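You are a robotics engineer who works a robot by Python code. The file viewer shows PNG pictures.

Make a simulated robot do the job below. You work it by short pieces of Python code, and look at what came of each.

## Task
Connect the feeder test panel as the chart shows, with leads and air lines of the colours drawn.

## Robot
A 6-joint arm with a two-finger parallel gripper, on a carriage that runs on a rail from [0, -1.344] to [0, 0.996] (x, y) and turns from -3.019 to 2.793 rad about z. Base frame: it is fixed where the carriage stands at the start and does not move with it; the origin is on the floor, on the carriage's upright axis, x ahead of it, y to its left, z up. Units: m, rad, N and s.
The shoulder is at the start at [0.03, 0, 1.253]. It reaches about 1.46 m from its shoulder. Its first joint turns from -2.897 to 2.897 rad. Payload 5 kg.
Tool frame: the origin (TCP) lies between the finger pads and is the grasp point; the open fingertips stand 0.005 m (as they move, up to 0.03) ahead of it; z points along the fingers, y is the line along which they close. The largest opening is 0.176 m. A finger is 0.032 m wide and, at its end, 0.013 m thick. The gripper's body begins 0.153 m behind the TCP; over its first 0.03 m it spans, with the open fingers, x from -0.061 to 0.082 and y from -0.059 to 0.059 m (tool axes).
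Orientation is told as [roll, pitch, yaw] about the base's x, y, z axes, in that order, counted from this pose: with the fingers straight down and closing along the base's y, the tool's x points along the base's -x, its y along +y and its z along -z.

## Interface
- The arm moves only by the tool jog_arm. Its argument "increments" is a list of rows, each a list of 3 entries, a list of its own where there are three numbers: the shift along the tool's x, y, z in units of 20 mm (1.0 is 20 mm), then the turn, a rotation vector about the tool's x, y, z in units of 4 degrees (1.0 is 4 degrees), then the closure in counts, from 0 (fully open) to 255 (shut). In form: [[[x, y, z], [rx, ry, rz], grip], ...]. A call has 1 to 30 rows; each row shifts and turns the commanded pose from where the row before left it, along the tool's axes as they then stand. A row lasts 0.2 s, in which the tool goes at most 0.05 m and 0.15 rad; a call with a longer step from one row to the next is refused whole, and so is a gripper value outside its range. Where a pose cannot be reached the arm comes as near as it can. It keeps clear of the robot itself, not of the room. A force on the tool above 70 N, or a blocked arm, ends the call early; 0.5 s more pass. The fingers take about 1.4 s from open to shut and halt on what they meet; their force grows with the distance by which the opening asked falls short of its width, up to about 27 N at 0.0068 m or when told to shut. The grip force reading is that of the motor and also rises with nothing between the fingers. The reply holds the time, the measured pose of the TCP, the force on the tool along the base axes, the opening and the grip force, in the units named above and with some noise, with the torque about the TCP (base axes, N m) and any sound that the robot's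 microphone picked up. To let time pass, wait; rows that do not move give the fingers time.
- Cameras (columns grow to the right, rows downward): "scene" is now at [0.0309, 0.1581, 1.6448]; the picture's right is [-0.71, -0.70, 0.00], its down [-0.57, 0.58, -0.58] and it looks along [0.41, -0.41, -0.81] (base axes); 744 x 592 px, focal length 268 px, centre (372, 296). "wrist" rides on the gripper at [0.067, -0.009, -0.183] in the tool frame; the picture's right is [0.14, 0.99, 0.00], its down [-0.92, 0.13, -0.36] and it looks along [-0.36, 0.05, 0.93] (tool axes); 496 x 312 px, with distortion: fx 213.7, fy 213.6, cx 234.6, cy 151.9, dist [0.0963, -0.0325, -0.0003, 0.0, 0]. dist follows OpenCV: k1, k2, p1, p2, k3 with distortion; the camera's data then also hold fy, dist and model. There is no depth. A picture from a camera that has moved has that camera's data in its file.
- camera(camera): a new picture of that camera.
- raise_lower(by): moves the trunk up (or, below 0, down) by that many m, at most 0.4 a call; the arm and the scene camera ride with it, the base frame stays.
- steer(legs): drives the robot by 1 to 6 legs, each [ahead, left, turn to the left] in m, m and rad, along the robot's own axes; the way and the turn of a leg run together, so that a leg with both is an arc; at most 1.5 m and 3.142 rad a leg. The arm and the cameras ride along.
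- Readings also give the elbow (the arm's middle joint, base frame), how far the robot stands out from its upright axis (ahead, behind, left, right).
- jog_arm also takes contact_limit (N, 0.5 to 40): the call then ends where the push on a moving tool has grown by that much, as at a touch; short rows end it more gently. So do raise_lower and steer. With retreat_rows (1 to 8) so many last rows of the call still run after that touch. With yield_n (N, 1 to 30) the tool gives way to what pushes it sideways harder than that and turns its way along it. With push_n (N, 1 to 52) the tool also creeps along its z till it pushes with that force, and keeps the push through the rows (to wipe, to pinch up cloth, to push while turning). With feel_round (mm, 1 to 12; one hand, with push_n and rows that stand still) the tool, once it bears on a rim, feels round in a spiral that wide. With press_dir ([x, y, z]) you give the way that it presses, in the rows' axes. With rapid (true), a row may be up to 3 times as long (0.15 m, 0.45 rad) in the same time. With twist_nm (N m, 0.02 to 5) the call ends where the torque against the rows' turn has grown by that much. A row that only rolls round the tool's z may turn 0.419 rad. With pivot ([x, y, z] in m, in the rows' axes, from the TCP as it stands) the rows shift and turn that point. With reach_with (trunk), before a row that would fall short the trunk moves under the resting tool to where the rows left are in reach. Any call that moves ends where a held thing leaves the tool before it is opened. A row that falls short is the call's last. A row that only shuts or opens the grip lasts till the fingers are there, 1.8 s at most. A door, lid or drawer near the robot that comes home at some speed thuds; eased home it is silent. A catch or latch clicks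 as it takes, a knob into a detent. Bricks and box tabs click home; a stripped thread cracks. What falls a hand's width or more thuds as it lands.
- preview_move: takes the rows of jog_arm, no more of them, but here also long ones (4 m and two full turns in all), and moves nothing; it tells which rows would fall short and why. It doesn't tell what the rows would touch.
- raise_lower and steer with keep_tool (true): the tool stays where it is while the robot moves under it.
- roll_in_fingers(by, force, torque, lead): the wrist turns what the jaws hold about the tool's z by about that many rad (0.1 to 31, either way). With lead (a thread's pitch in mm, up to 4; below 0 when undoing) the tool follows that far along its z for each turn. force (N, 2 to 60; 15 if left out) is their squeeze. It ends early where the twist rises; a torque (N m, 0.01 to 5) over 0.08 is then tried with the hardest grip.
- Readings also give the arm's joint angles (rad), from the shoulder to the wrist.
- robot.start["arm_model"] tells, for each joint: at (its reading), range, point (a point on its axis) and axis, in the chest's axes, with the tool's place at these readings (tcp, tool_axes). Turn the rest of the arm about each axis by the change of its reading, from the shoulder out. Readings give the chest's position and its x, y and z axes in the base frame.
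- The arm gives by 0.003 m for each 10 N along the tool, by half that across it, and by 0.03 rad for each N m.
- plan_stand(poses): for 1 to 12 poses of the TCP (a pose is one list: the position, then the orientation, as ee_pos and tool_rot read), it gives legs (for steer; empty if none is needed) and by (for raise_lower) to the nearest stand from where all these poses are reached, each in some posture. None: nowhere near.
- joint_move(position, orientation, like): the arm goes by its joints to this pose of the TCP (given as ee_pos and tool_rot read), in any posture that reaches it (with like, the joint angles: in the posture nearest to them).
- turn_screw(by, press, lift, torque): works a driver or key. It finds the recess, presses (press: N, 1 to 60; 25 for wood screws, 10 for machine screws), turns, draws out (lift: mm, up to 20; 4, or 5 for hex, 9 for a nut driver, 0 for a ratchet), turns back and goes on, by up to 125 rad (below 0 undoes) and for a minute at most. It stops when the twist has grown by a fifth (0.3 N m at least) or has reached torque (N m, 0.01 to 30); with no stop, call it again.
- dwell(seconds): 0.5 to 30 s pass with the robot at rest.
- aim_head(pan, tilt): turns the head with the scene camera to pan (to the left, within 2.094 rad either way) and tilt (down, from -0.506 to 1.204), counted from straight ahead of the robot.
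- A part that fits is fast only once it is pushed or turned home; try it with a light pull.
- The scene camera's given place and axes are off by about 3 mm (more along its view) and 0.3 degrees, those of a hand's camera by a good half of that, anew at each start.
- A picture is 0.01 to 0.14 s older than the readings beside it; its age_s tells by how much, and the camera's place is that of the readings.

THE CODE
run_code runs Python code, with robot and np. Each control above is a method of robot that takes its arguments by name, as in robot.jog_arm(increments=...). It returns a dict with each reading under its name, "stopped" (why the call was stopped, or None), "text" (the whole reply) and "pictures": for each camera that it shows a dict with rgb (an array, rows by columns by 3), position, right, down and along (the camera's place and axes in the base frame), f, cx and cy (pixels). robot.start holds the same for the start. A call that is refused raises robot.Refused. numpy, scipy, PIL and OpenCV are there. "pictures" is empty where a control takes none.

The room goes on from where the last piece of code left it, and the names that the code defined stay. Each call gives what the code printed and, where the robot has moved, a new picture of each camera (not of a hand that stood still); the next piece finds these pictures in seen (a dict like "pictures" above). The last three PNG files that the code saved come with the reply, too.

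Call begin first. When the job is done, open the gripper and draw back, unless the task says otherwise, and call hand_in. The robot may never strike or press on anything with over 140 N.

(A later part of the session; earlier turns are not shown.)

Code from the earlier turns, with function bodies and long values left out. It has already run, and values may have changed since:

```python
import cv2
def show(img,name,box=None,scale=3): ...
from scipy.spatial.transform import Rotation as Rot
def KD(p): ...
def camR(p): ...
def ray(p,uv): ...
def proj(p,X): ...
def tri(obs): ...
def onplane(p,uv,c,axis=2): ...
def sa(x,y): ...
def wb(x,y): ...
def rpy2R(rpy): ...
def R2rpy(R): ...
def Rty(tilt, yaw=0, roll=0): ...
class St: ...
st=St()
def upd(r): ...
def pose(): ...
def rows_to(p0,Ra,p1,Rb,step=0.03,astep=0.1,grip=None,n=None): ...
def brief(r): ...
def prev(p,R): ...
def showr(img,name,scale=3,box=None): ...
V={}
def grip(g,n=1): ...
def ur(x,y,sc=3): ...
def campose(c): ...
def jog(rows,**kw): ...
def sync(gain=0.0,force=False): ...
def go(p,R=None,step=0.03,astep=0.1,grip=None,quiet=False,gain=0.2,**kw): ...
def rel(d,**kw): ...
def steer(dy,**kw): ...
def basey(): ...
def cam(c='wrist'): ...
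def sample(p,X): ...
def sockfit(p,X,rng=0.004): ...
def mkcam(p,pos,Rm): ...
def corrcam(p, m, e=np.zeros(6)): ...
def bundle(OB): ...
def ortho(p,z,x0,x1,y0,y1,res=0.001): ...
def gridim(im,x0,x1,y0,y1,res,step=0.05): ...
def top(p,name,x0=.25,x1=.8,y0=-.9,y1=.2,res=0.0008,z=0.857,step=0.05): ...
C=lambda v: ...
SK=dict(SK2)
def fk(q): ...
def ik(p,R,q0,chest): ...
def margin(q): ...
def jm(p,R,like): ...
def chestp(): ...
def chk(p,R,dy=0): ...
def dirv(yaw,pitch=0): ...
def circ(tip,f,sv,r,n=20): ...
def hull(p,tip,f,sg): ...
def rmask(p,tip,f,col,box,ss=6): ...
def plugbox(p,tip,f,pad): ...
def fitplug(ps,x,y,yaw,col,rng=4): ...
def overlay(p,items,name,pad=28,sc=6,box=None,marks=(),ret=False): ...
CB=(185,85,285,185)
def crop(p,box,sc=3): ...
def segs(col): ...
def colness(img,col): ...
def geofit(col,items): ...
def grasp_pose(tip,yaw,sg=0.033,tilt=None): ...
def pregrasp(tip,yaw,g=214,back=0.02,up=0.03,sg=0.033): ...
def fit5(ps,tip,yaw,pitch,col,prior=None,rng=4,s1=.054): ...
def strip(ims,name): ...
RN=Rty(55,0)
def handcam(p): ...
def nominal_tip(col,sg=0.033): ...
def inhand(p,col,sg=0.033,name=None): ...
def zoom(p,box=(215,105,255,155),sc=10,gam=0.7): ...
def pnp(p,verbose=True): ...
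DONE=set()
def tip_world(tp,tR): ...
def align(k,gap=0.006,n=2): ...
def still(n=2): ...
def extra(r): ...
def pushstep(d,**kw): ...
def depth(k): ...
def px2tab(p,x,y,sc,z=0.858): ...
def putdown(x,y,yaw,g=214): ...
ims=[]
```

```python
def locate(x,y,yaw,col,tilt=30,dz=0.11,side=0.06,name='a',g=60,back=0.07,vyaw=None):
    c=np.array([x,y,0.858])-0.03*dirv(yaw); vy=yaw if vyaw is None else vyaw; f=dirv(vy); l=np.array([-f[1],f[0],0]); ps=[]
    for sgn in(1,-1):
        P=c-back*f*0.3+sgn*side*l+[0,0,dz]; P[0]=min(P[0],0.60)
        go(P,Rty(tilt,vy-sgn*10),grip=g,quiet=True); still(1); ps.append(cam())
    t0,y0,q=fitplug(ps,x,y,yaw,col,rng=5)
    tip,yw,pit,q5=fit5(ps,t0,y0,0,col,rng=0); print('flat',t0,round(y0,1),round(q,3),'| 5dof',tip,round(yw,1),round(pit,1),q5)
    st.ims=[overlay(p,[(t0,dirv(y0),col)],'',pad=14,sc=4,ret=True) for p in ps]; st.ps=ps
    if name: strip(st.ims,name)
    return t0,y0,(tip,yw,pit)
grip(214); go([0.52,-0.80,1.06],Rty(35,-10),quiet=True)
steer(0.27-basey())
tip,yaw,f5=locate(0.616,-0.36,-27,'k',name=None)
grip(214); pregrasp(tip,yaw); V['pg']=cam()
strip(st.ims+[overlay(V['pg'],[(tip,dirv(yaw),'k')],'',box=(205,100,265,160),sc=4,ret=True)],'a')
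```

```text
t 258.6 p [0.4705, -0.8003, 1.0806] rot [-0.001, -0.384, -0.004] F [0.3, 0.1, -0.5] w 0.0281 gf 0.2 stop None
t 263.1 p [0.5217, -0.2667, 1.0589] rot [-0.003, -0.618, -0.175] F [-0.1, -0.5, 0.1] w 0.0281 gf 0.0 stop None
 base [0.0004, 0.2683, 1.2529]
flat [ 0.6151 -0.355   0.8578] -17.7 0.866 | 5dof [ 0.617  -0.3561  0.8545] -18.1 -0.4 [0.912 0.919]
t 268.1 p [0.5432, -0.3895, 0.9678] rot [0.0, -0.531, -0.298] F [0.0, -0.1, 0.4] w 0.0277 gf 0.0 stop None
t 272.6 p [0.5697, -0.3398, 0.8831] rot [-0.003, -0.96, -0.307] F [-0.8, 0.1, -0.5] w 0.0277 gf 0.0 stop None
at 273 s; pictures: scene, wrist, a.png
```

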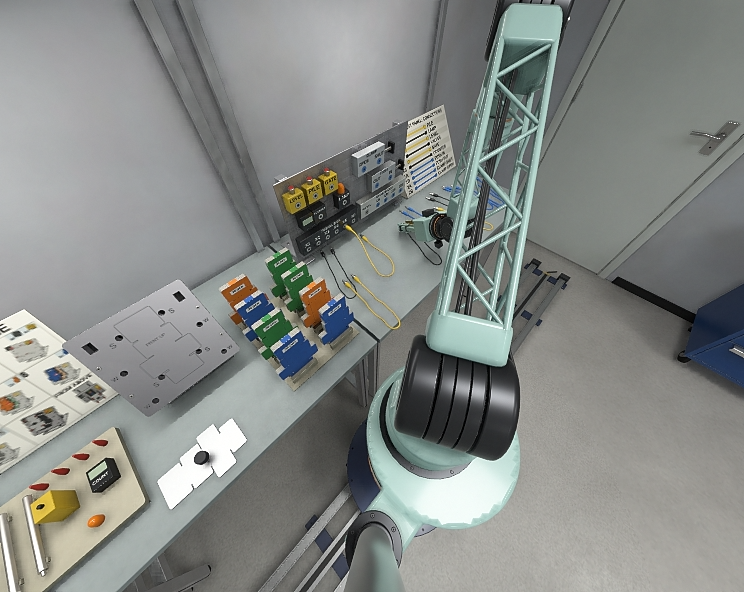

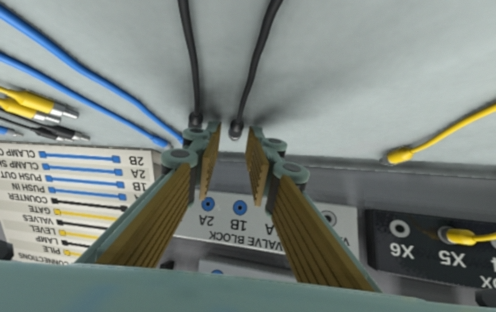

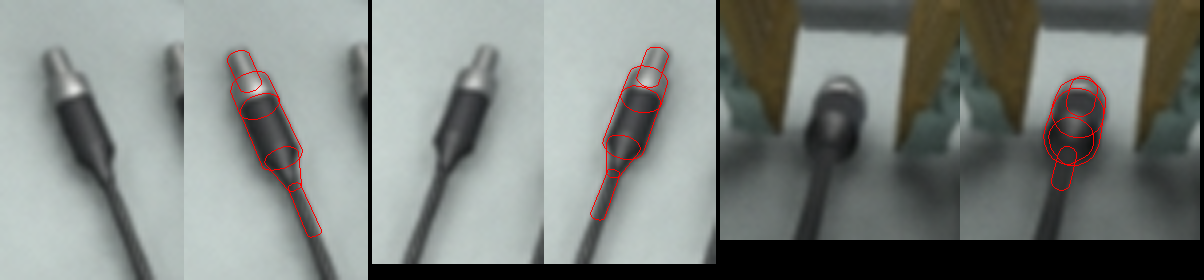

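```python
_col0=colness
def colness(img,col):
    if col!='k': return _col0(img,col)
    v=img.astype(np.float32).max(-1); bg=cv2.GaussianBlur(cv2.dilate(cv2.GaussianBlur(v,(0,0),1.5),np.ones((21,21))),(0,0),6)
    return np.clip((0.68-v/bg)/0.4,0,1)
print(fitplug(st.ps,tip[0],tip[1],yaw,'k'))
def close(col,sg=0.033):
    r=grip(255); V['gr']=cam(); st.col=col; st.tipT=RN.T@nominal_tip(col,sg); st.Rins=RN; return r
def front(k,gap,dz=0): return SK[k]-[gap,0,-dz]-st.Rins@st.tipT
close('k')
rel([0,0,0.04],step=0.012,quiet=True)
go([0.58,-0.33,1.0],RN,step=0.02,quiet=True)
steer(SK['X4'][1]-st.cp[1])
go(front('X4',0.03,0.01),RN,step=0.015,quiet=True); V['h1']=cam()
go(front('X4',0.006),RN,step=0.01,gain=0,quiet=True); align('X4',0.006,3)
strip([zoom(V['pg'],sc=7),zoom(V['gr'],sc=7),zoom(V['h1'],sc=7),zoom(st.q,sc=7)],'a')
```

```text
(array([ 0.6151, -0.355 ,  0.8578]), np.float64(-17.695023900006877), np.float64(0.8868495447635767))
t 273.4 p [0.5701, -0.3397, 0.883] rot [-0.003, -0.96, -0.307] F [0.6, 0.5, -0.1] w 0.0139 gf 26.5 stop None
t 278.1 p [0.58, -0.0704, 1.0004] rot [0.004, -0.966, 0.002] F [0.4, 0.4, -0.8] w 0.0139 gf 26.7 stop None
 base [0.0026, 0.5274, 1.2515]
 err mm [-0.9  1.4 -0.8] rot [ 0.1 -0.4  0.1]
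 err mm [ 0.1 -1.  -0.9] rot [ 0.  -0.3  0.1]
 pnp ['X1', 'X2', 'X6', 'VALVES'] [ 0.1  0.   0.7 -0.9 -0.1  0.7] rms 0.02
 err mm [-0.1  0.6  0.6] rot [ 0.1 -0.3  0.2]
at 282 s; pictures: scene, wrist, a.png
```

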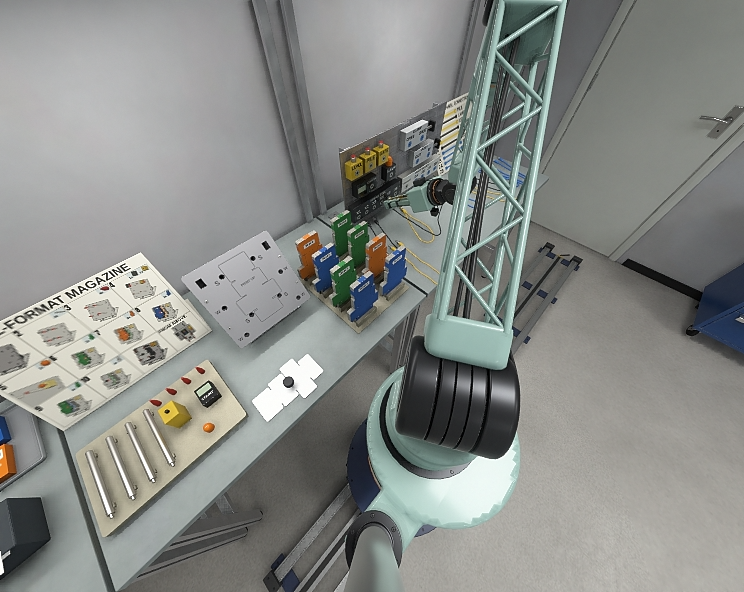

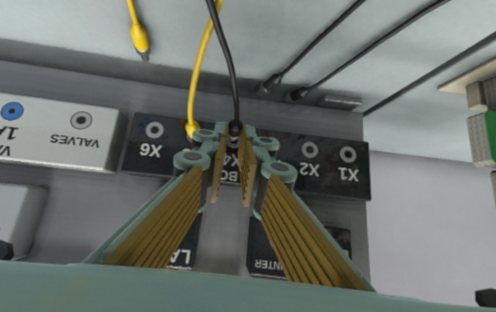

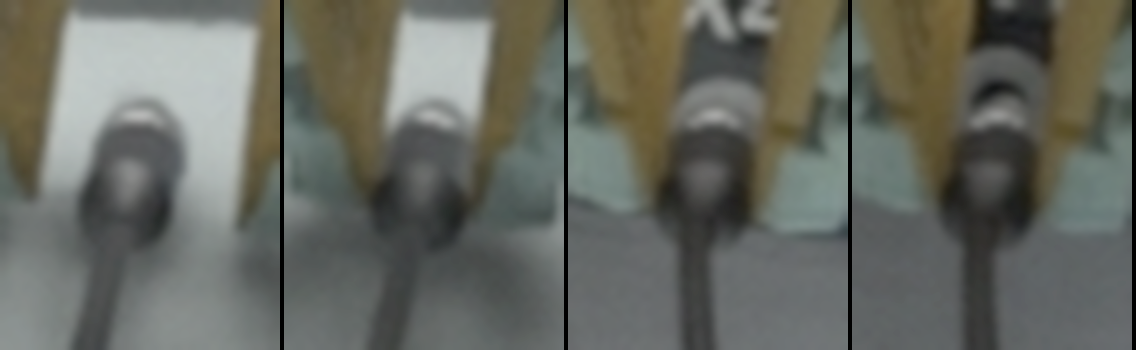

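```python
BIAS=np.array([0,0.0006,0.0002])
def align(k,gap=0.006,n=3):
    tgt=SK[k]-[gap,0,0]+BIAS
    for i in range(n):
        p=cam(); q,tp,tR=pnp(p,verbose=False); e=tgt-tip_world(tp,tR)
        if np.abs(e[1:]).max()<0.0006 and abs(e[0])<0.002: break
        if i<n-1: go(st.cp+e*0.7,st.cR,step=0.01,quiet=True,gain=0)
    print(' align err mm',np.round(e*1e3,1),'rot',np.round(np.degrees(Rot.from_matrix(tR@st.Rins.T).as_rotvec()),1))
    st.q=q; st.tp,st.tR=tp,tR; st.e=e; return e
def push(k,maxn=22):
    F=np.zeros(3); snap=False; log=[]; d=depth(k)
    for i in range(maxn):
        lat=np.clip(F[1:]*0.00015*(np.abs(F[1:])>0.8),-.0005,.0005)
        if d[0]<-1: lat=np.clip((BIAS[1:]-d[1:]*1e-3)*0.4,-.0006,.0006)
        r=pushstep([0.002 if F[0]>-10 else 0.0013,lat[0],lat[1]]); F=np.array(r.get('mean force',r['contact_force'])); d=depth(k)
        h=[l for l in extra(r) if not l.startswith('mean')]; snap=snap or any('snap' in l or 'click' in l for l in h)
        log.append(f"{d[0]:.1f}:{-F[0]:.0f}"+(f"({F[1]:.0f},{F[2]:.0f})" if np.abs(F[1:]).max()>2 else '')+(str(h) if h else ''))
        if r['stopped']: break
        if snap and (F[0]<-15.5 or d[0]>13.5): break
        if not snap and ((d[0]<2.5 and F[0]<-9) or d[0]>14.5 or F[0]<-30): break
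    print(' push',' '.join(log),'lat',np.round(d[1:],1)); st.F=F; return snap
def release(k,g=218):
    F=st.F; d0=depth(k)
    for i in range(6):
        r=pushstep([-max(0.0007,(3.0-F[0])/2300*0.8),0,np.clip(F[2]*0.0001,-.0003,.0003)]); F=np.array(r['mean force'])
        if F[0]>2.8: break
    d1=depth(k); print(' pull test: F',F,'moved mm',np.round(d1[0]-d0[0],1),extra(r)[1:])
    ok=F[0]>2.5
    if ok:
        pushstep([0.001,0,0]); st.grip=g; r=jog([[[0,0,0],[0,0,0],g]]); DONE.add(k); sync(0.5)
        go(st.cp+[-0.008,0,0.022],step=0.008,quiet=True,gain=0,contact_limit=8)
    return ok
if push('X4'):
    if release('X4'):
        go([0.56,-0.10,1.06],Rty(45,0),quiet=True); go([0.50,-0.2,1.06],Rty(25,0),quiet=True); grip(40); V['l']=cam(); top(V['l'],'a',.35,.76,-.55,.1,0.0008)
```

```text
push -3.6:0 -2.3:0 0.3:-1 1.0:2 2.9:2 4.3:5(2,0) 6.8:4 7.7:6 8.4:8 9.2:11 11.9:9['heard: snap'] 13.4:9 13.5:14 13.5:17 lat [ 1.1 -0.1]
 pull test: F [ 3.07  0.08 -0.6 ] moved mm -0.0 []
t 303.4 p [0.5024, -0.2014, 1.0598] rot [-0.001, -0.437, 0.001] F [0.1, -0.4, -0.6] w 0.1487 gf 0.1 stop None
at 303 s; pictures: scene, wrist, a.png
```

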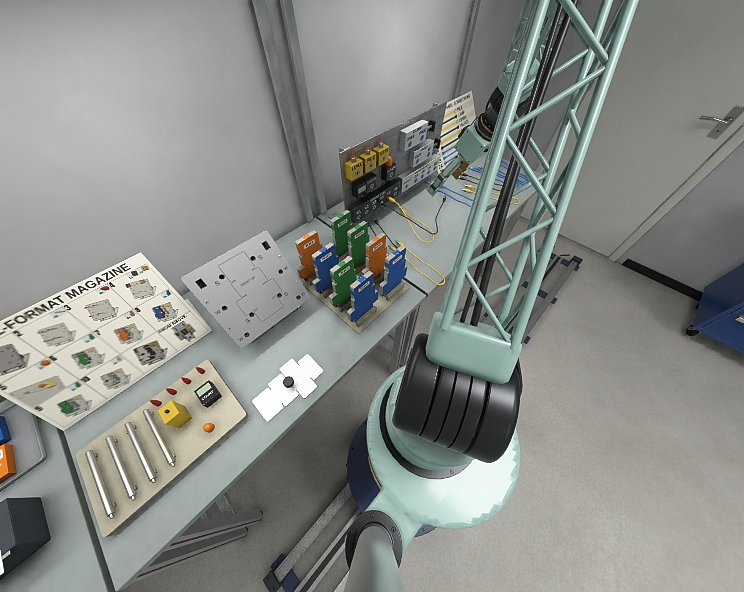

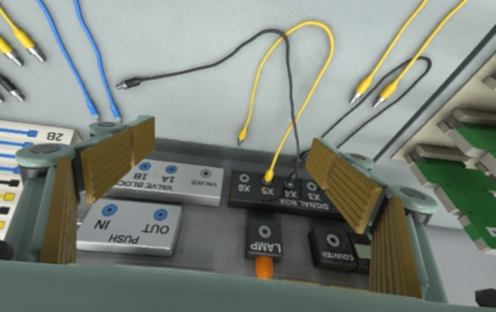

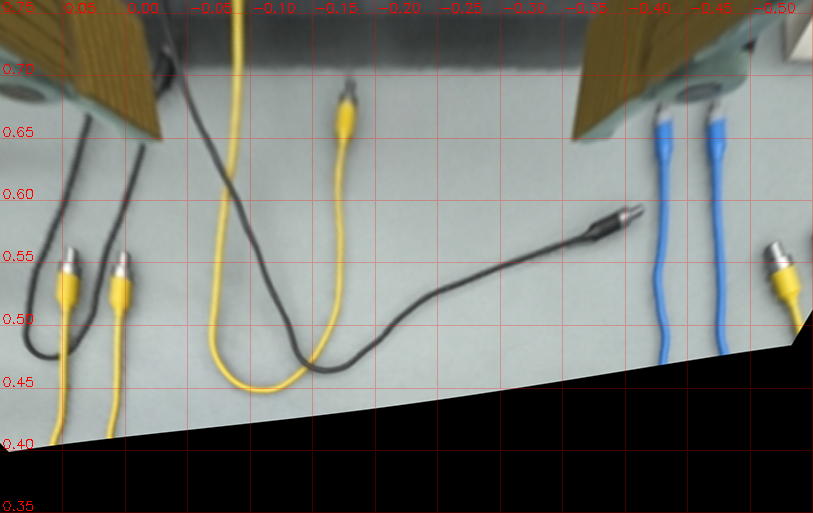

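```python
def bestbase(poses,cands=None):
    out=[]
    for b in (np.arange(-0.5,0.95,0.1) if cands is None else cands):
        m=9;q=np.array(st.r['joint angles']); ch=chestp(); ch[1]=b
        for P,R in poses:
            if P[1]>b-0.2: m=-9;break
            q=ik(P,R,q,ch)
            if q is None: m=-9;break
            m=min(m,margin(q),abs(q[5])-0.1)
        if m>0: out.append((round(float(b),2),round(float(m),2)))
    return out
tip0=np.array([0.594,-0.413,0.858]); 
print(bestbase([([0.55,-0.36,0.97],Rty(35,-62)),grasp_pose(tip0,-62),(front('VALVES',0),RN)]))
grip(120); steer(0.35-basey())
tip,yaw,f5=locate(0.594,-0.413,-62,'k',name=None,tilt=35,vyaw=-45)
grip(214); pregrasp(tip,yaw); V['pg']=cam()
def pgview(): strip(st.ims+[overlay(V['pg'],[(tip,dirv(yaw),st.pcol)],'',box=(195,90,275,160),sc=4,ret=True)],'a')
st.pcol='k'; pgview()
```

```text
[(-0.0, 0.0), (0.1, 0.13), (0.2, 0.25), (0.3, 0.26), (0.4, 0.13)]
t 304.5 p [0.5021, -0.2013, 1.0596] rot [-0.001, -0.437, 0.001] F [0.2, 0.3, 0.2] w 0.093 gf 0.0 stop None
t 306.2 p [0.5, -0.3799, 1.0604] rot [-0.001, -0.437, 0.001] F [0.0, -1.1, -0.5] w 0.093 gf 0.1 stop None
 base [-0.0003, 0.3499, 1.2535]
flat [ 0.5868 -0.4102  0.8578] -66.7 0.902 | 5dof [ 0.5875 -0.4111  0.8587] -67.0 4.6 [0.927 0.925]
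t 312.9 p [0.523, -0.4134, 0.967] rot [-0.005, -0.609, -0.615] F [-0.4, 0.3, -0.5] w 0.0276 gf 0.1 stop None
t 317.7 p [0.5673, -0.365, 0.884] rot [0.001, -0.961, -1.169] F [0.4, -0.4, -0.5] w 0.028 gf 0.1 stop None
at 318 s; pictures: scene, wrist, a.png
```

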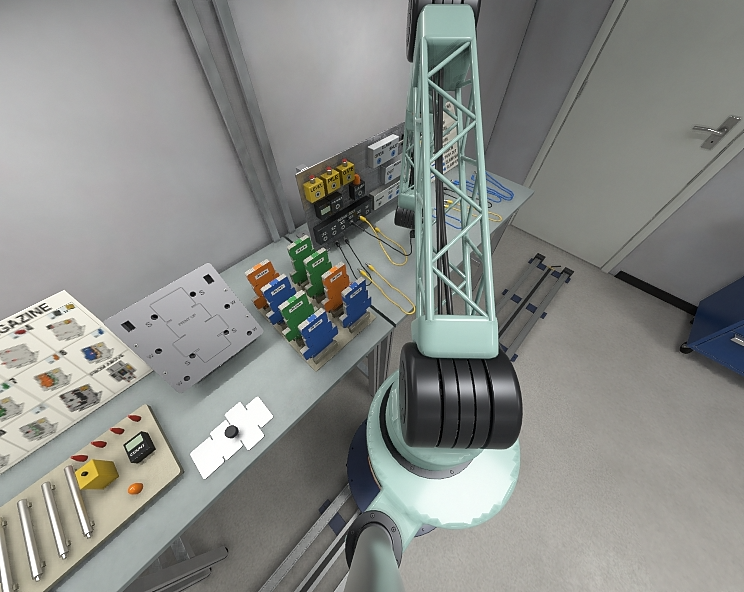

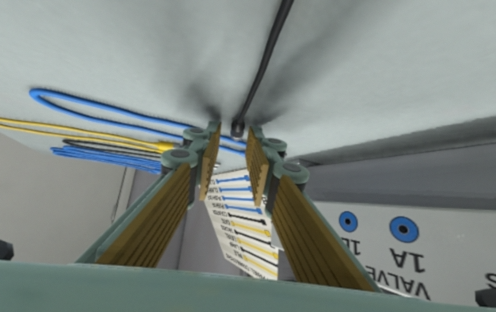

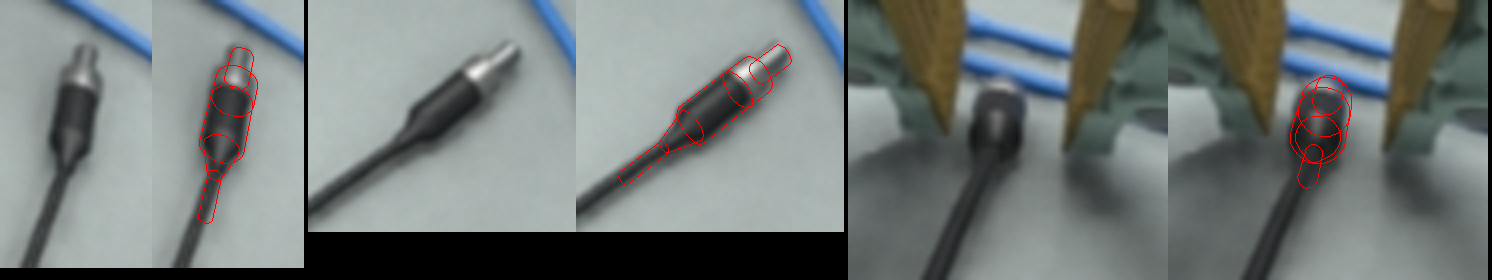

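```python
def close(col,sg=0.033):
    r=grip(255); V['gr']=p=cam(); st.col=col; zt=(campose(p)[0][2]+p['ee'][0][2])/2
    dz=np.clip((0.8828-zt)*0.7,-.002,.002); st.tipT=RN.T@(nominal_tip(col,sg)+[0,0,dz]); st.Rins=RN; print(' dz',round(dz*1e3,1)); return r
def plugin(k,pre=True):
    if pre:
        go(front(k,0.03,0.008),st.Rins,step=0.015,quiet=True); V['h1']=cam()
    go(front(k,0.006)+BIAS,st.Rins,step=0.01,gain=0,quiet=True,contact_limit=8); align(k); V['al']=st.q
    ok=push(k); V['in']=st.q
    if ok: ok=release(k)
    print('RESULT',k,ok); return ok
close('k')
rel([0,0,0.04],step=0.012,quiet=True)
go([0.57,-0.28,0.98],RN,step=0.015,astep=0.07,quiet=True)
if plugin('VALVES'):
    go([0.58,-0.22,1.05],Rty(45,0),quiet=True); go([0.52,-0.17,1.06],Rty(28,0),quiet=True); grip(40); V['l']=cam(); top(V['l'],'b',.35,.76,-.45,.15,0.0008)
strip([zoom(V[v],sc=5) for v in('gr','h1','al','in')],'a')
```

```text
t 318.5 p [0.5673, -0.3647, 0.8842] rot [0.001, -0.961, -1.169] F [1.0, 0.0, -0.2] w 0.0139 gf 26.9 stop None
 dz -0.5
 align err mm [-0.8 -0.2  0.6] rot [-0.  -0.3  0. ]
 push -3.9:-0 -1.6:-0 -0.0:1 1.2:2 3.4:2 4.2:4 7.0:5 7.7:7 8.5:10 9.4:13(3,1) 11.3:11(2,-1) 12.9:10['heard: snap'] 13.5:12 lat [ 0.7 -0. ]
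 pull test: F [3.62 0.38 0.34] moved mm -0.0 []
RESULT VALVES True
t 346.8 p [0.5198, -0.1706, 1.0613] rot [0.008, -0.489, -0.003] F [-0.4, 0.0, -0.3] w 0.1484 gf 0.1 stop None
at 347 s; pictures: scene, wrist, b.png, a.png
```

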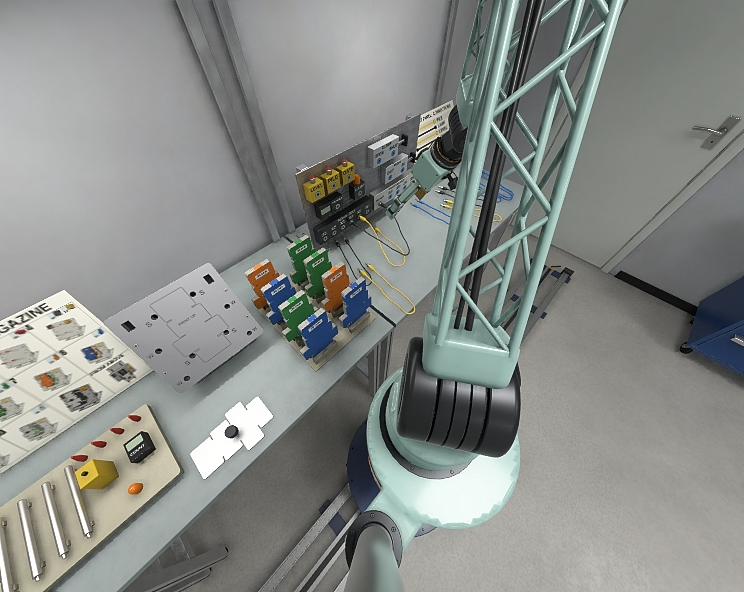

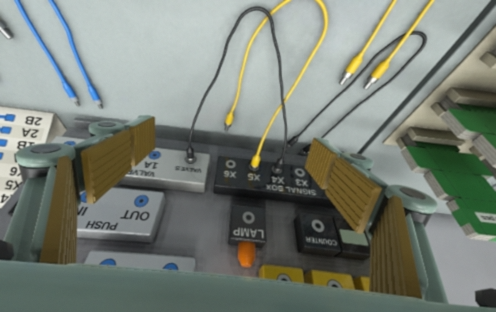

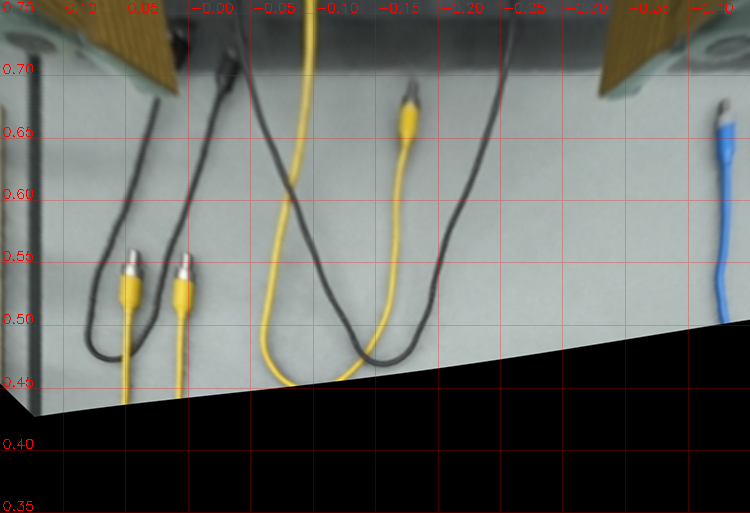

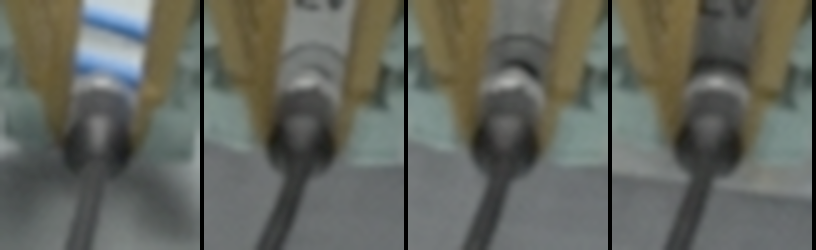

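```python
grip(150)
go([0.50,-0.02,1.16],Rty(35,15),quiet=True); steer(0.60-basey(),keep_tool=True)
go([0.42,0.0,1.16],Rty(40,45),quiet=True); grip(0); V['c1']=cam()
go([0.56,0.0,1.16],Rty(40,55),quiet=True); V['c2']=cam()
showr(V['c1']['rgb'],'a',2); showr(V['c2']['rgb'],'b',2)
```

```text
t 348.0 p [0.5198, -0.1707, 1.0612] rot [0.008, -0.489, -0.003] F [0.0, -1.0, 0.8] w 0.0727 gf 0.0 stop None
t 355.6 p [0.4992, -0.0201, 1.1606] rot [0.001, -0.612, 0.26] F [0.1, 0.0, 0.9] w 0.0727 gf 0.1 stop None
 base [0.0012, 0.6018, 1.2523]
t 358.7 p [0.4191, 0.0002, 1.1602] rot [-0.001, -0.705, 0.785] F [0.9, 0.4, 0.2] w 0.1755 gf 0.0 stop None
at 360 s; pictures: scene, wrist, a.png, b.png
```

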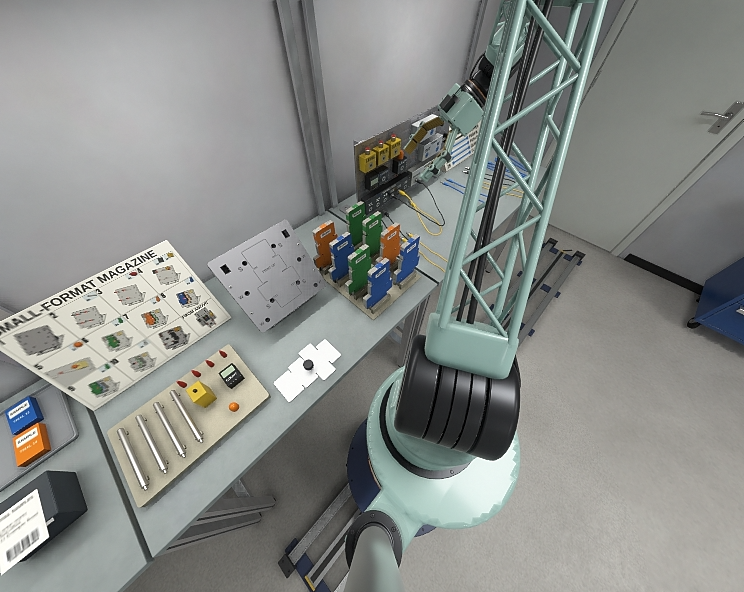

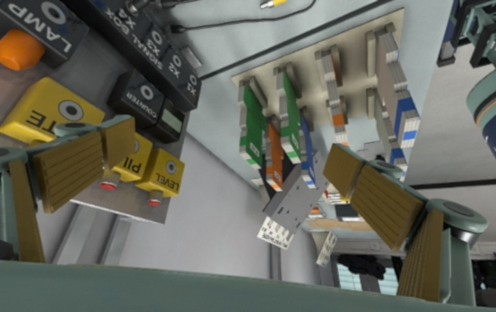

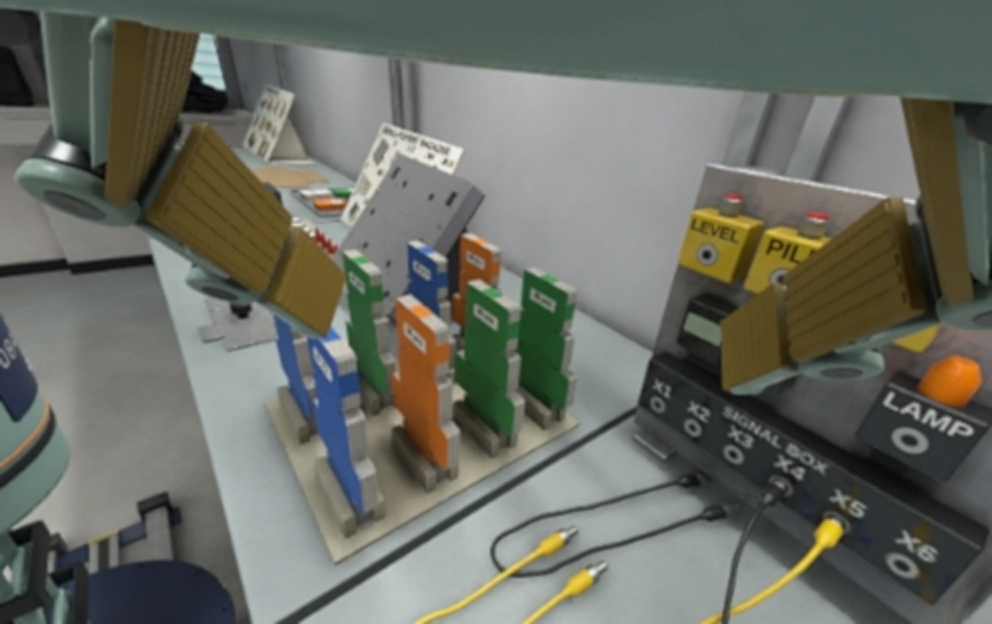

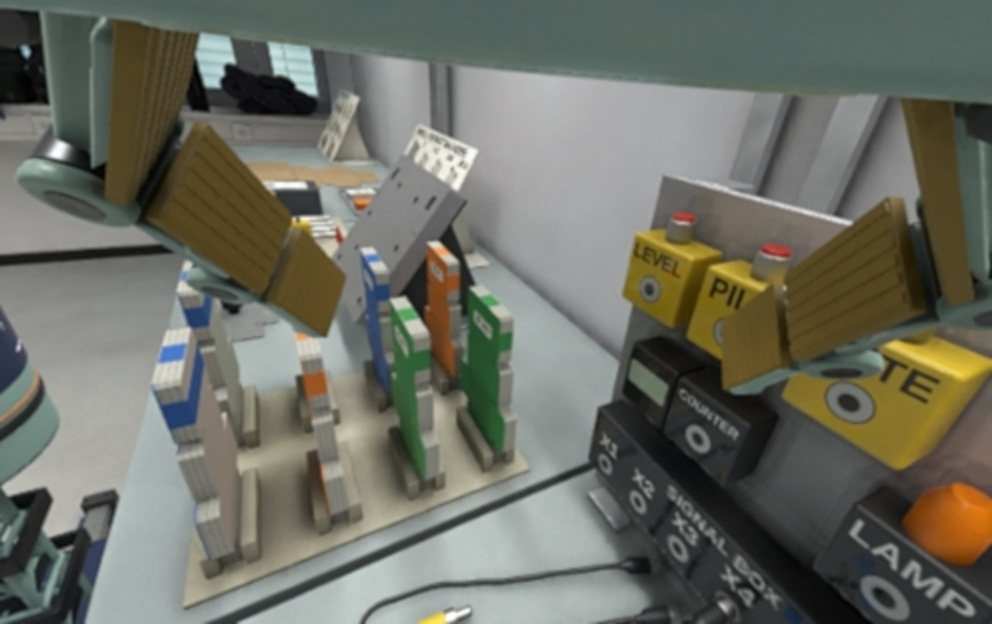

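```python
for n,a,b in [('tray front',(334,561),(184,606)),('tray back',(578,422),(529,470)),('green back top',(575,288),(512,320)),('green2 top',(520,303),(429,337)),('orange top',(447,325),(322,359)),('blue top',(357,360),(185,385)),('blue low tab',(377,472),(217,512)),('green low tab',(576,378),(514,425))]:
    print(n,tri([(C('c1'),ur(*a,2)),(C('c2'),ur(*b,2))]))
```

```text
tray front (array([0.3571, 0.1551, 0.8527]), [array([-0. , -0.3]), array([0. , 0.2])])
tray back (array([0.6802, 0.1526, 0.8546]), [array([-0.2, -0.6]), array([0.2, 0.6])])
green back top (array([0.6513, 0.1713, 1.0566]), [array([-0.2, -1.1]), array([0.2, 1.2])])
green2 top (array([0.5677, 0.1692, 1.058 ]), [array([-0.4, -1.5]), array([0.3, 1.8])])
orange top (array([0.4833, 0.1725, 1.0548]), [array([-0.4, -1.6]), array([0.4, 1.9])])
blue top (array([0.3996, 0.1722, 1.051 ]), [array([0.2, 0.5]), array([-0. , -0.7])])
blue low tab (array([0.3982, 0.1456, 0.9507]), [array([0.3, 1. ]), array([ 0.1, -1.3])])
green low tab (array([0.6466, 0.1421, 0.9482]), [array([-0.4, -1.1]), array([0.3, 1.3])])
at 360 s; pictures: none, as the robot has not moved
```

```python
grip(150); go([0.54,-0.02,1.08],Rty(35,5),quiet=True)
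go([0.52,-0.01,0.99],Rty(35,5),quiet=True); V['l']=cam()
tip,yaw,q=fitplug([V['l']],0.555,0.001,-2,'y'); print(tip,yaw,q,chk(*grasp_pose(tip,yaw)))
grip(216); pregrasp(tip,yaw,g=216); V['pg']=cam()
overlay(V['pg'],[(tip,dirv(yaw),'y')],'a',box=CB,sc=4)
```

```text
t 361.3 p [0.5601, 0.0, 1.1598] rot [0.004, -0.697, 0.959] F [-0.1, 0.4, 0.4] w 0.073 gf 0.1 stop None
[ 0.555  -0.      0.8578] -4.829871845215292 0.9880344486432737 (array([ 1.23,  1.03,  2.14, -1.12, -0.97, -0.04]), 0.42)
t 365.7 p [0.5193, -0.0089, 0.9913] rot [-0.003, -0.612, 0.084] F [-0.5, 0.5, -1.0] w 0.0269 gf 0.0 stop None
t 370.2 p [0.5071, 0.0042, 0.882] rot [-0.001, -0.958, -0.082] F [-0.1, 0.1, 1.4] w 0.0266 gf 0.0 stop None
at 370 s; pictures: scene, wrist, a.png
```

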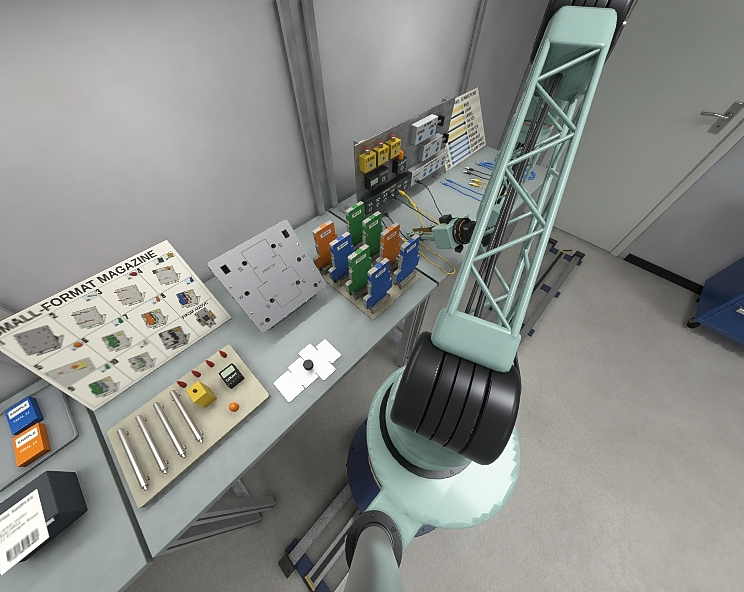

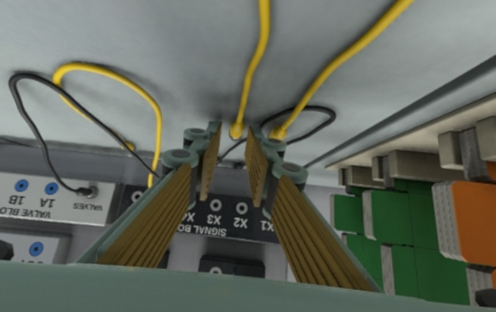

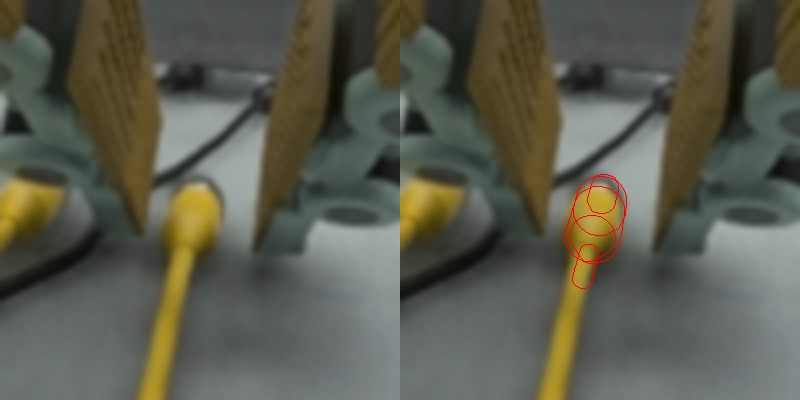

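```python
close('y')
rel([0,0,0.05],step=0.012,quiet=True)
go([0.48,-0.03,1.20],RN,step=0.015,quiet=True)
go([0.50,-0.03,1.47],RN,step=0.015,quiet=True)
steer(-0.33); upd(robot.dwell(seconds=1.5))
ims=[crop(cam('scene'),(360,60,500,290),2)]
for P,yw in (([0.58,-0.375,1.37],0),([0.55,-0.375,1.27],0),([0.53,-0.37,1.16],-10)):
    go(P,Rty(55,yw),step=0.015,quiet=True); ims.append(crop(cam('scene'),(360,60,500,290),2))
strip(ims,'a')
```

```text
t 371.0 p [0.5069, 0.0041, 0.8822] rot [-0.005, -0.958, -0.081] F [0.3, 0.1, -0.3] w 0.0141 gf 26.6 stop None
 dz -0.2
t 383.8 p [0.5008, -0.3614, 1.4686] rot [0.001, -0.962, 0.001] F [0.3, 0.5, -0.6] w 0.0141 gf 27.0 stop None
 base [-0.0009, 0.2695, 1.254]
at 394 s; pictures: scene, wrist, a.png
```

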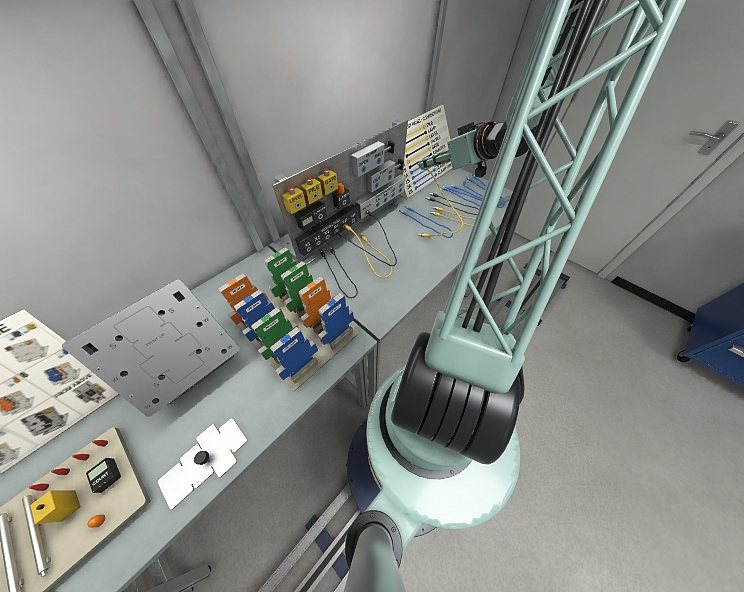

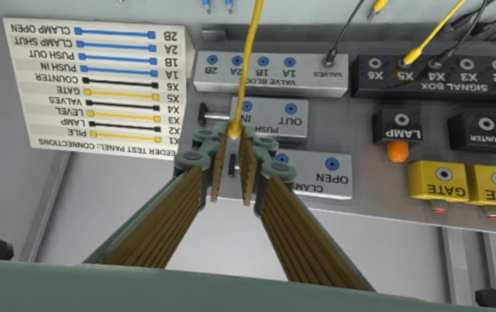

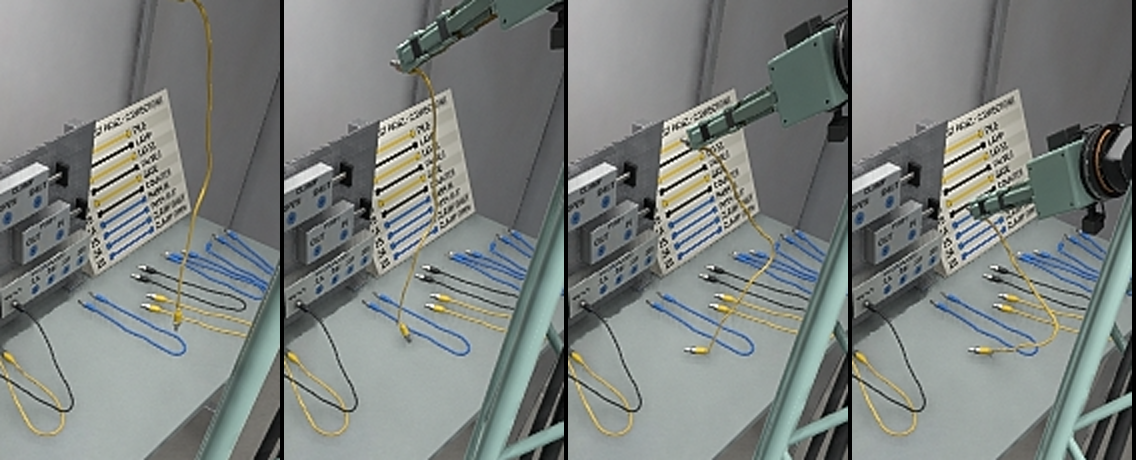

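```python
for P,yw in (([0.54,-0.35,1.06],-15),([0.55,-0.35,0.97],-15),([0.55,-0.36,0.91],-10)):
    go(P,Rty(55,yw),step=0.012,quiet=True)
putdown(0.55,-0.365,-10)
go([0.45,-0.28,1.08],Rty(24,0),quiet=True); grip(40); V['l']=cam()
top(V['l'],'a',.3,.74,-.6,.1,0.0008)
```

```text
t 403.8 p [0.5494, -0.3647, 0.8834] rot [-0.01, -0.96, -0.166] F [0.2, 0.6, -0.3] w 0.0279 gf 0.0 stop None
t 408.4 p [0.451, -0.28, 1.0798] rot [-0.002, -0.418, 0.003] F [-0.5, -0.5, 0.3] w 0.1478 gf 0.1 stop None
at 408 s; pictures: scene, wrist, a.png
```

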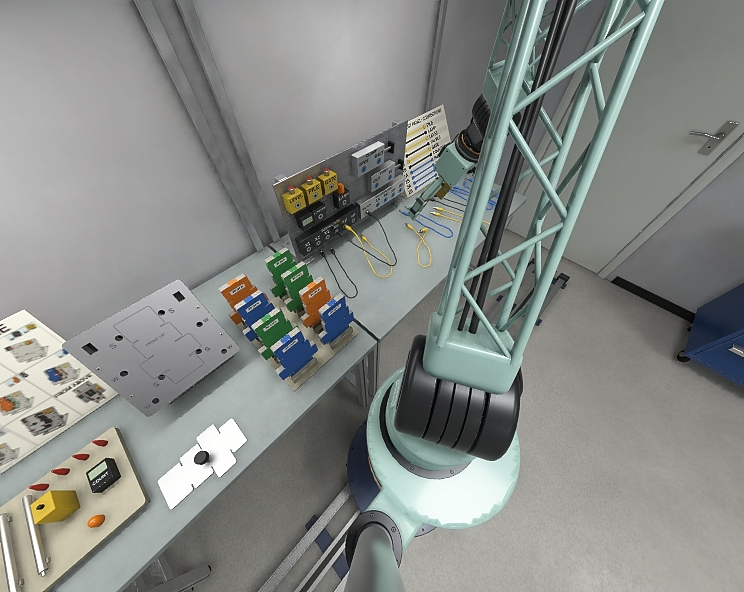

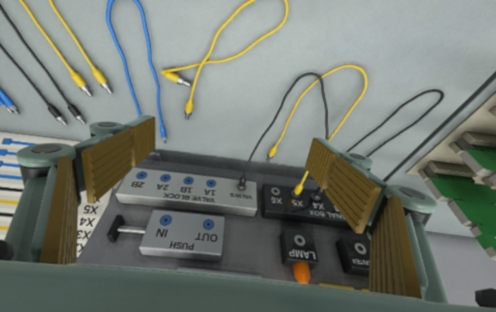

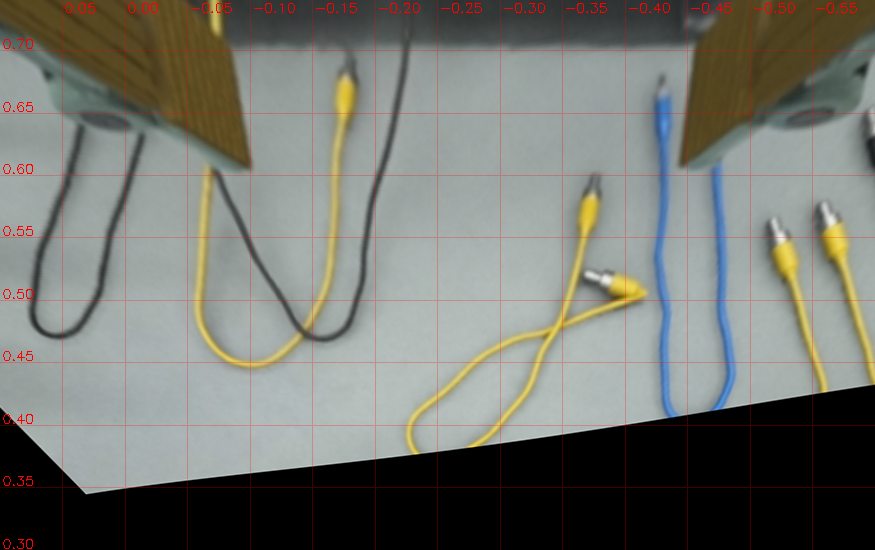

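```python
grip(150); go([0.52,-0.30,1.06],Rty(40,-5),quiet=True); steer(0.56-basey())
go([0.58,0.0,0.99],Rty(40,-10),quiet=True); still(1); pa=cam()
go([0.59,-0.045,0.99],Rty(40,0),quiet=True); still(1); pb=cam()
V['l']=pb
for a in [(0.727,-0.042,-18),(0.738,-0.003,-20)]:
    t0,y0,q=fitplug([pa,pb],*a,'k'); print(t0,y0,q,fit5([pa,pb],t0,y0,0,'k',rng=0))
def bright(p,g=0.55): q=dict(p); q['rgb']=(255*(p['rgb']/255.)**g).astype(np.uint8); return q
t0,y0,q=fitplug([pa,pb],0.727,-0.042,-18,'k')
strip([overlay(bright(p),[(t0,dirv(y0),'k')],'',pad=30,sc=4,ret=True) for p in(pa,pb)],'a')
```

```text
t 409.6 p [0.451, -0.2799, 1.0798] rot [-0.002, -0.418, 0.003] F [-0.6, -0.4, 0.9] w 0.0732 gf 0.1 stop None
t 412.9 p [0.5196, -0.013, 1.0613] rot [0.003, -0.696, -0.091] F [0.1, 0.4, 0.3] w 0.0732 gf 0.1 stop None
 base [0.0001, 0.5563, 1.2538]
[ 0.7307 -0.0421  0.8578] -18.30668143453801 0.7714120631434803 (array([ 0.7304, -0.0422,  0.8585]), np.float64(-18.421219130554896), np.float64(0.43877600506546477), array([0.763, 0.788]))
[ 0.7466 -0.0068  0.8578] -24.5728491674971 0.6384946355460857 (array([ 0.7405, -0.0055,  0.8601]), np.float64(-21.750899789234126), np.float64(-4.67819385919958), array([0.688, 0.602]))
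at 416 s; pictures: scene, wrist, a.png
```

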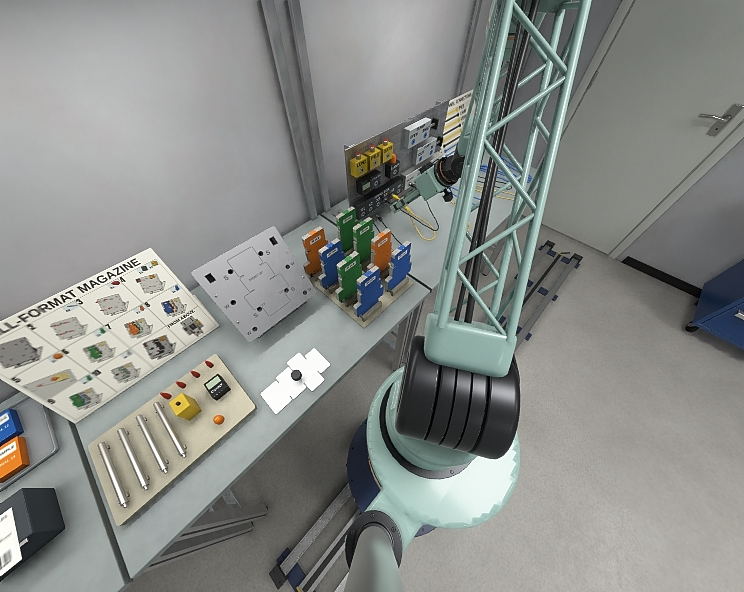

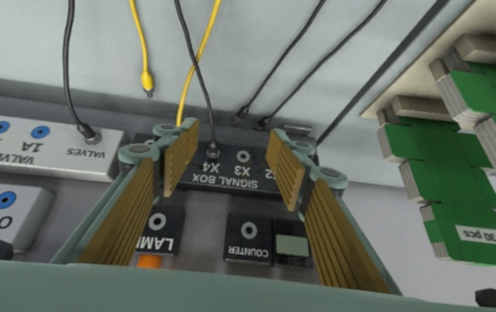

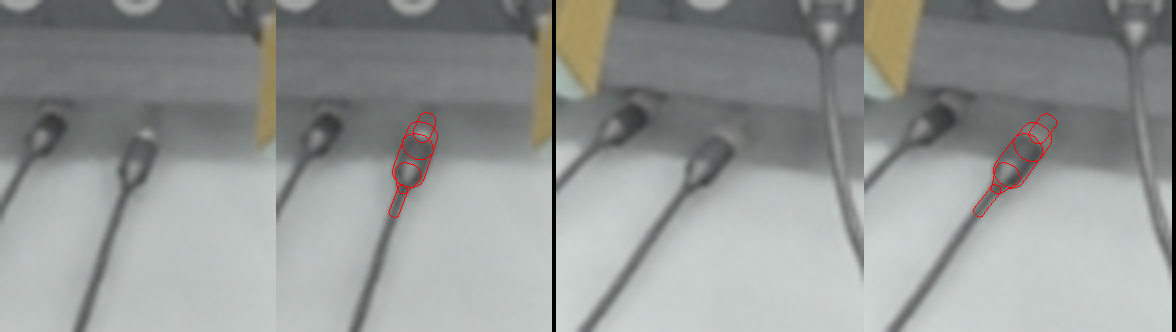

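```python
def reyaw(tip,yaw,new,sg=0.035): return tip-sg*dirv(yaw)+sg*dirv(new),new
tip,yaw=reyaw(t0,y0,-11); print(tip,chk(*grasp_pose(tip,yaw)))
grip(216); go([0.59,-0.015,0.96],Rty(55,yaw),quiet=True)
pregrasp(tip,yaw,g=216,back=0.05,up=0.025); V['pg']=cam()
overlay(bright(V['pg']),[(t0,dirv(y0),'k')],'a',box=CB,sc=4)
```

```text
[ 0.7319 -0.0378  0.8578] (array([ 0.95,  1.05,  2.03, -0.79, -0.91,  0.05]), 0.53)
t 417.3 p [0.5899, -0.0448, 0.9911] rot [0.005, -0.699, -0.006] F [1.0, 0.0, 0.6] w 0.0264 gf 0.1 stop None
t 423.2 p [0.6848, -0.0285, 0.8827] rot [-0.002, -0.96, -0.193] F [0.4, -1.0, -0.4] w 0.0264 gf 0.1 stop None
at 423 s; pictures: scene, wrist, a.png
```

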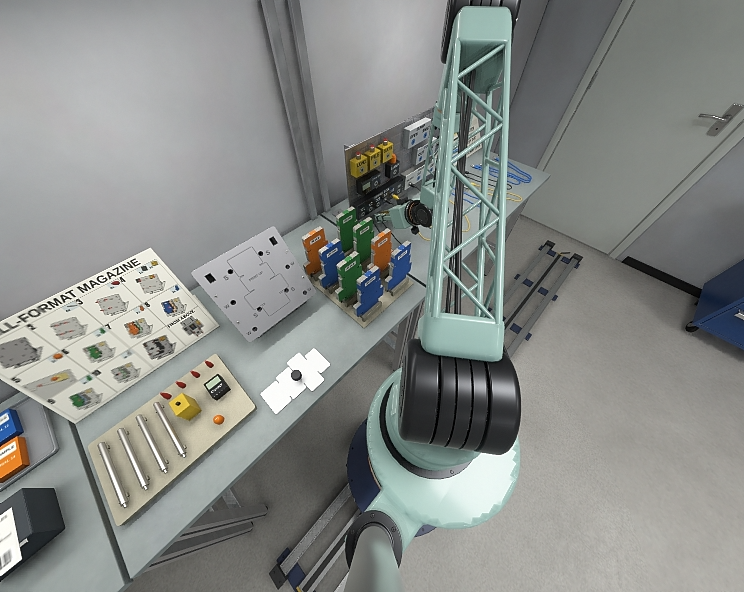

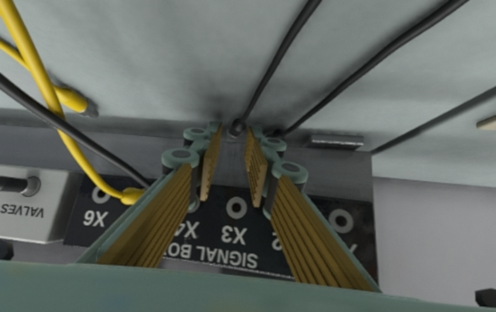

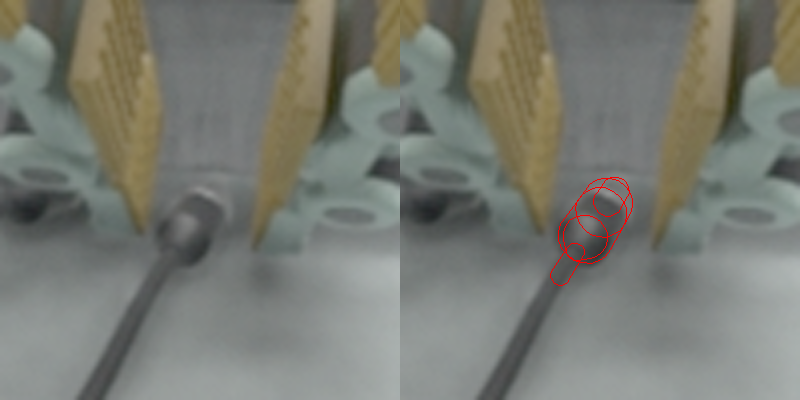

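```python
REFK=V['al']
close('k'); f=dirv(yaw)
rel(-0.05*f+[0,0,0.006],step=0.01,quiet=True,contact_limit=10)
go([0.60,-0.01,0.98],Rty(55,0),step=0.012,quiet=True)
go([0.60,-0.04,1.06],RN,step=0.015,quiet=True)
go(front('LAMP',0.03,0.008),RN,step=0.015,quiet=True); V['h1']=cam()
strip([zoom(REFK,sc=7),zoom(V['gr'],sc=7),zoom(V['h1'],sc=7)],'a')
```

```text
t 424.0 p [0.6848, -0.0285, 0.8827] rot [-0.002, -0.96, -0.193] F [0.6, 0.3, 0.2] w 0.014 gf 26.9 stop None
 dz -0.3
at 432 s; pictures: scene, wrist, a.png
```

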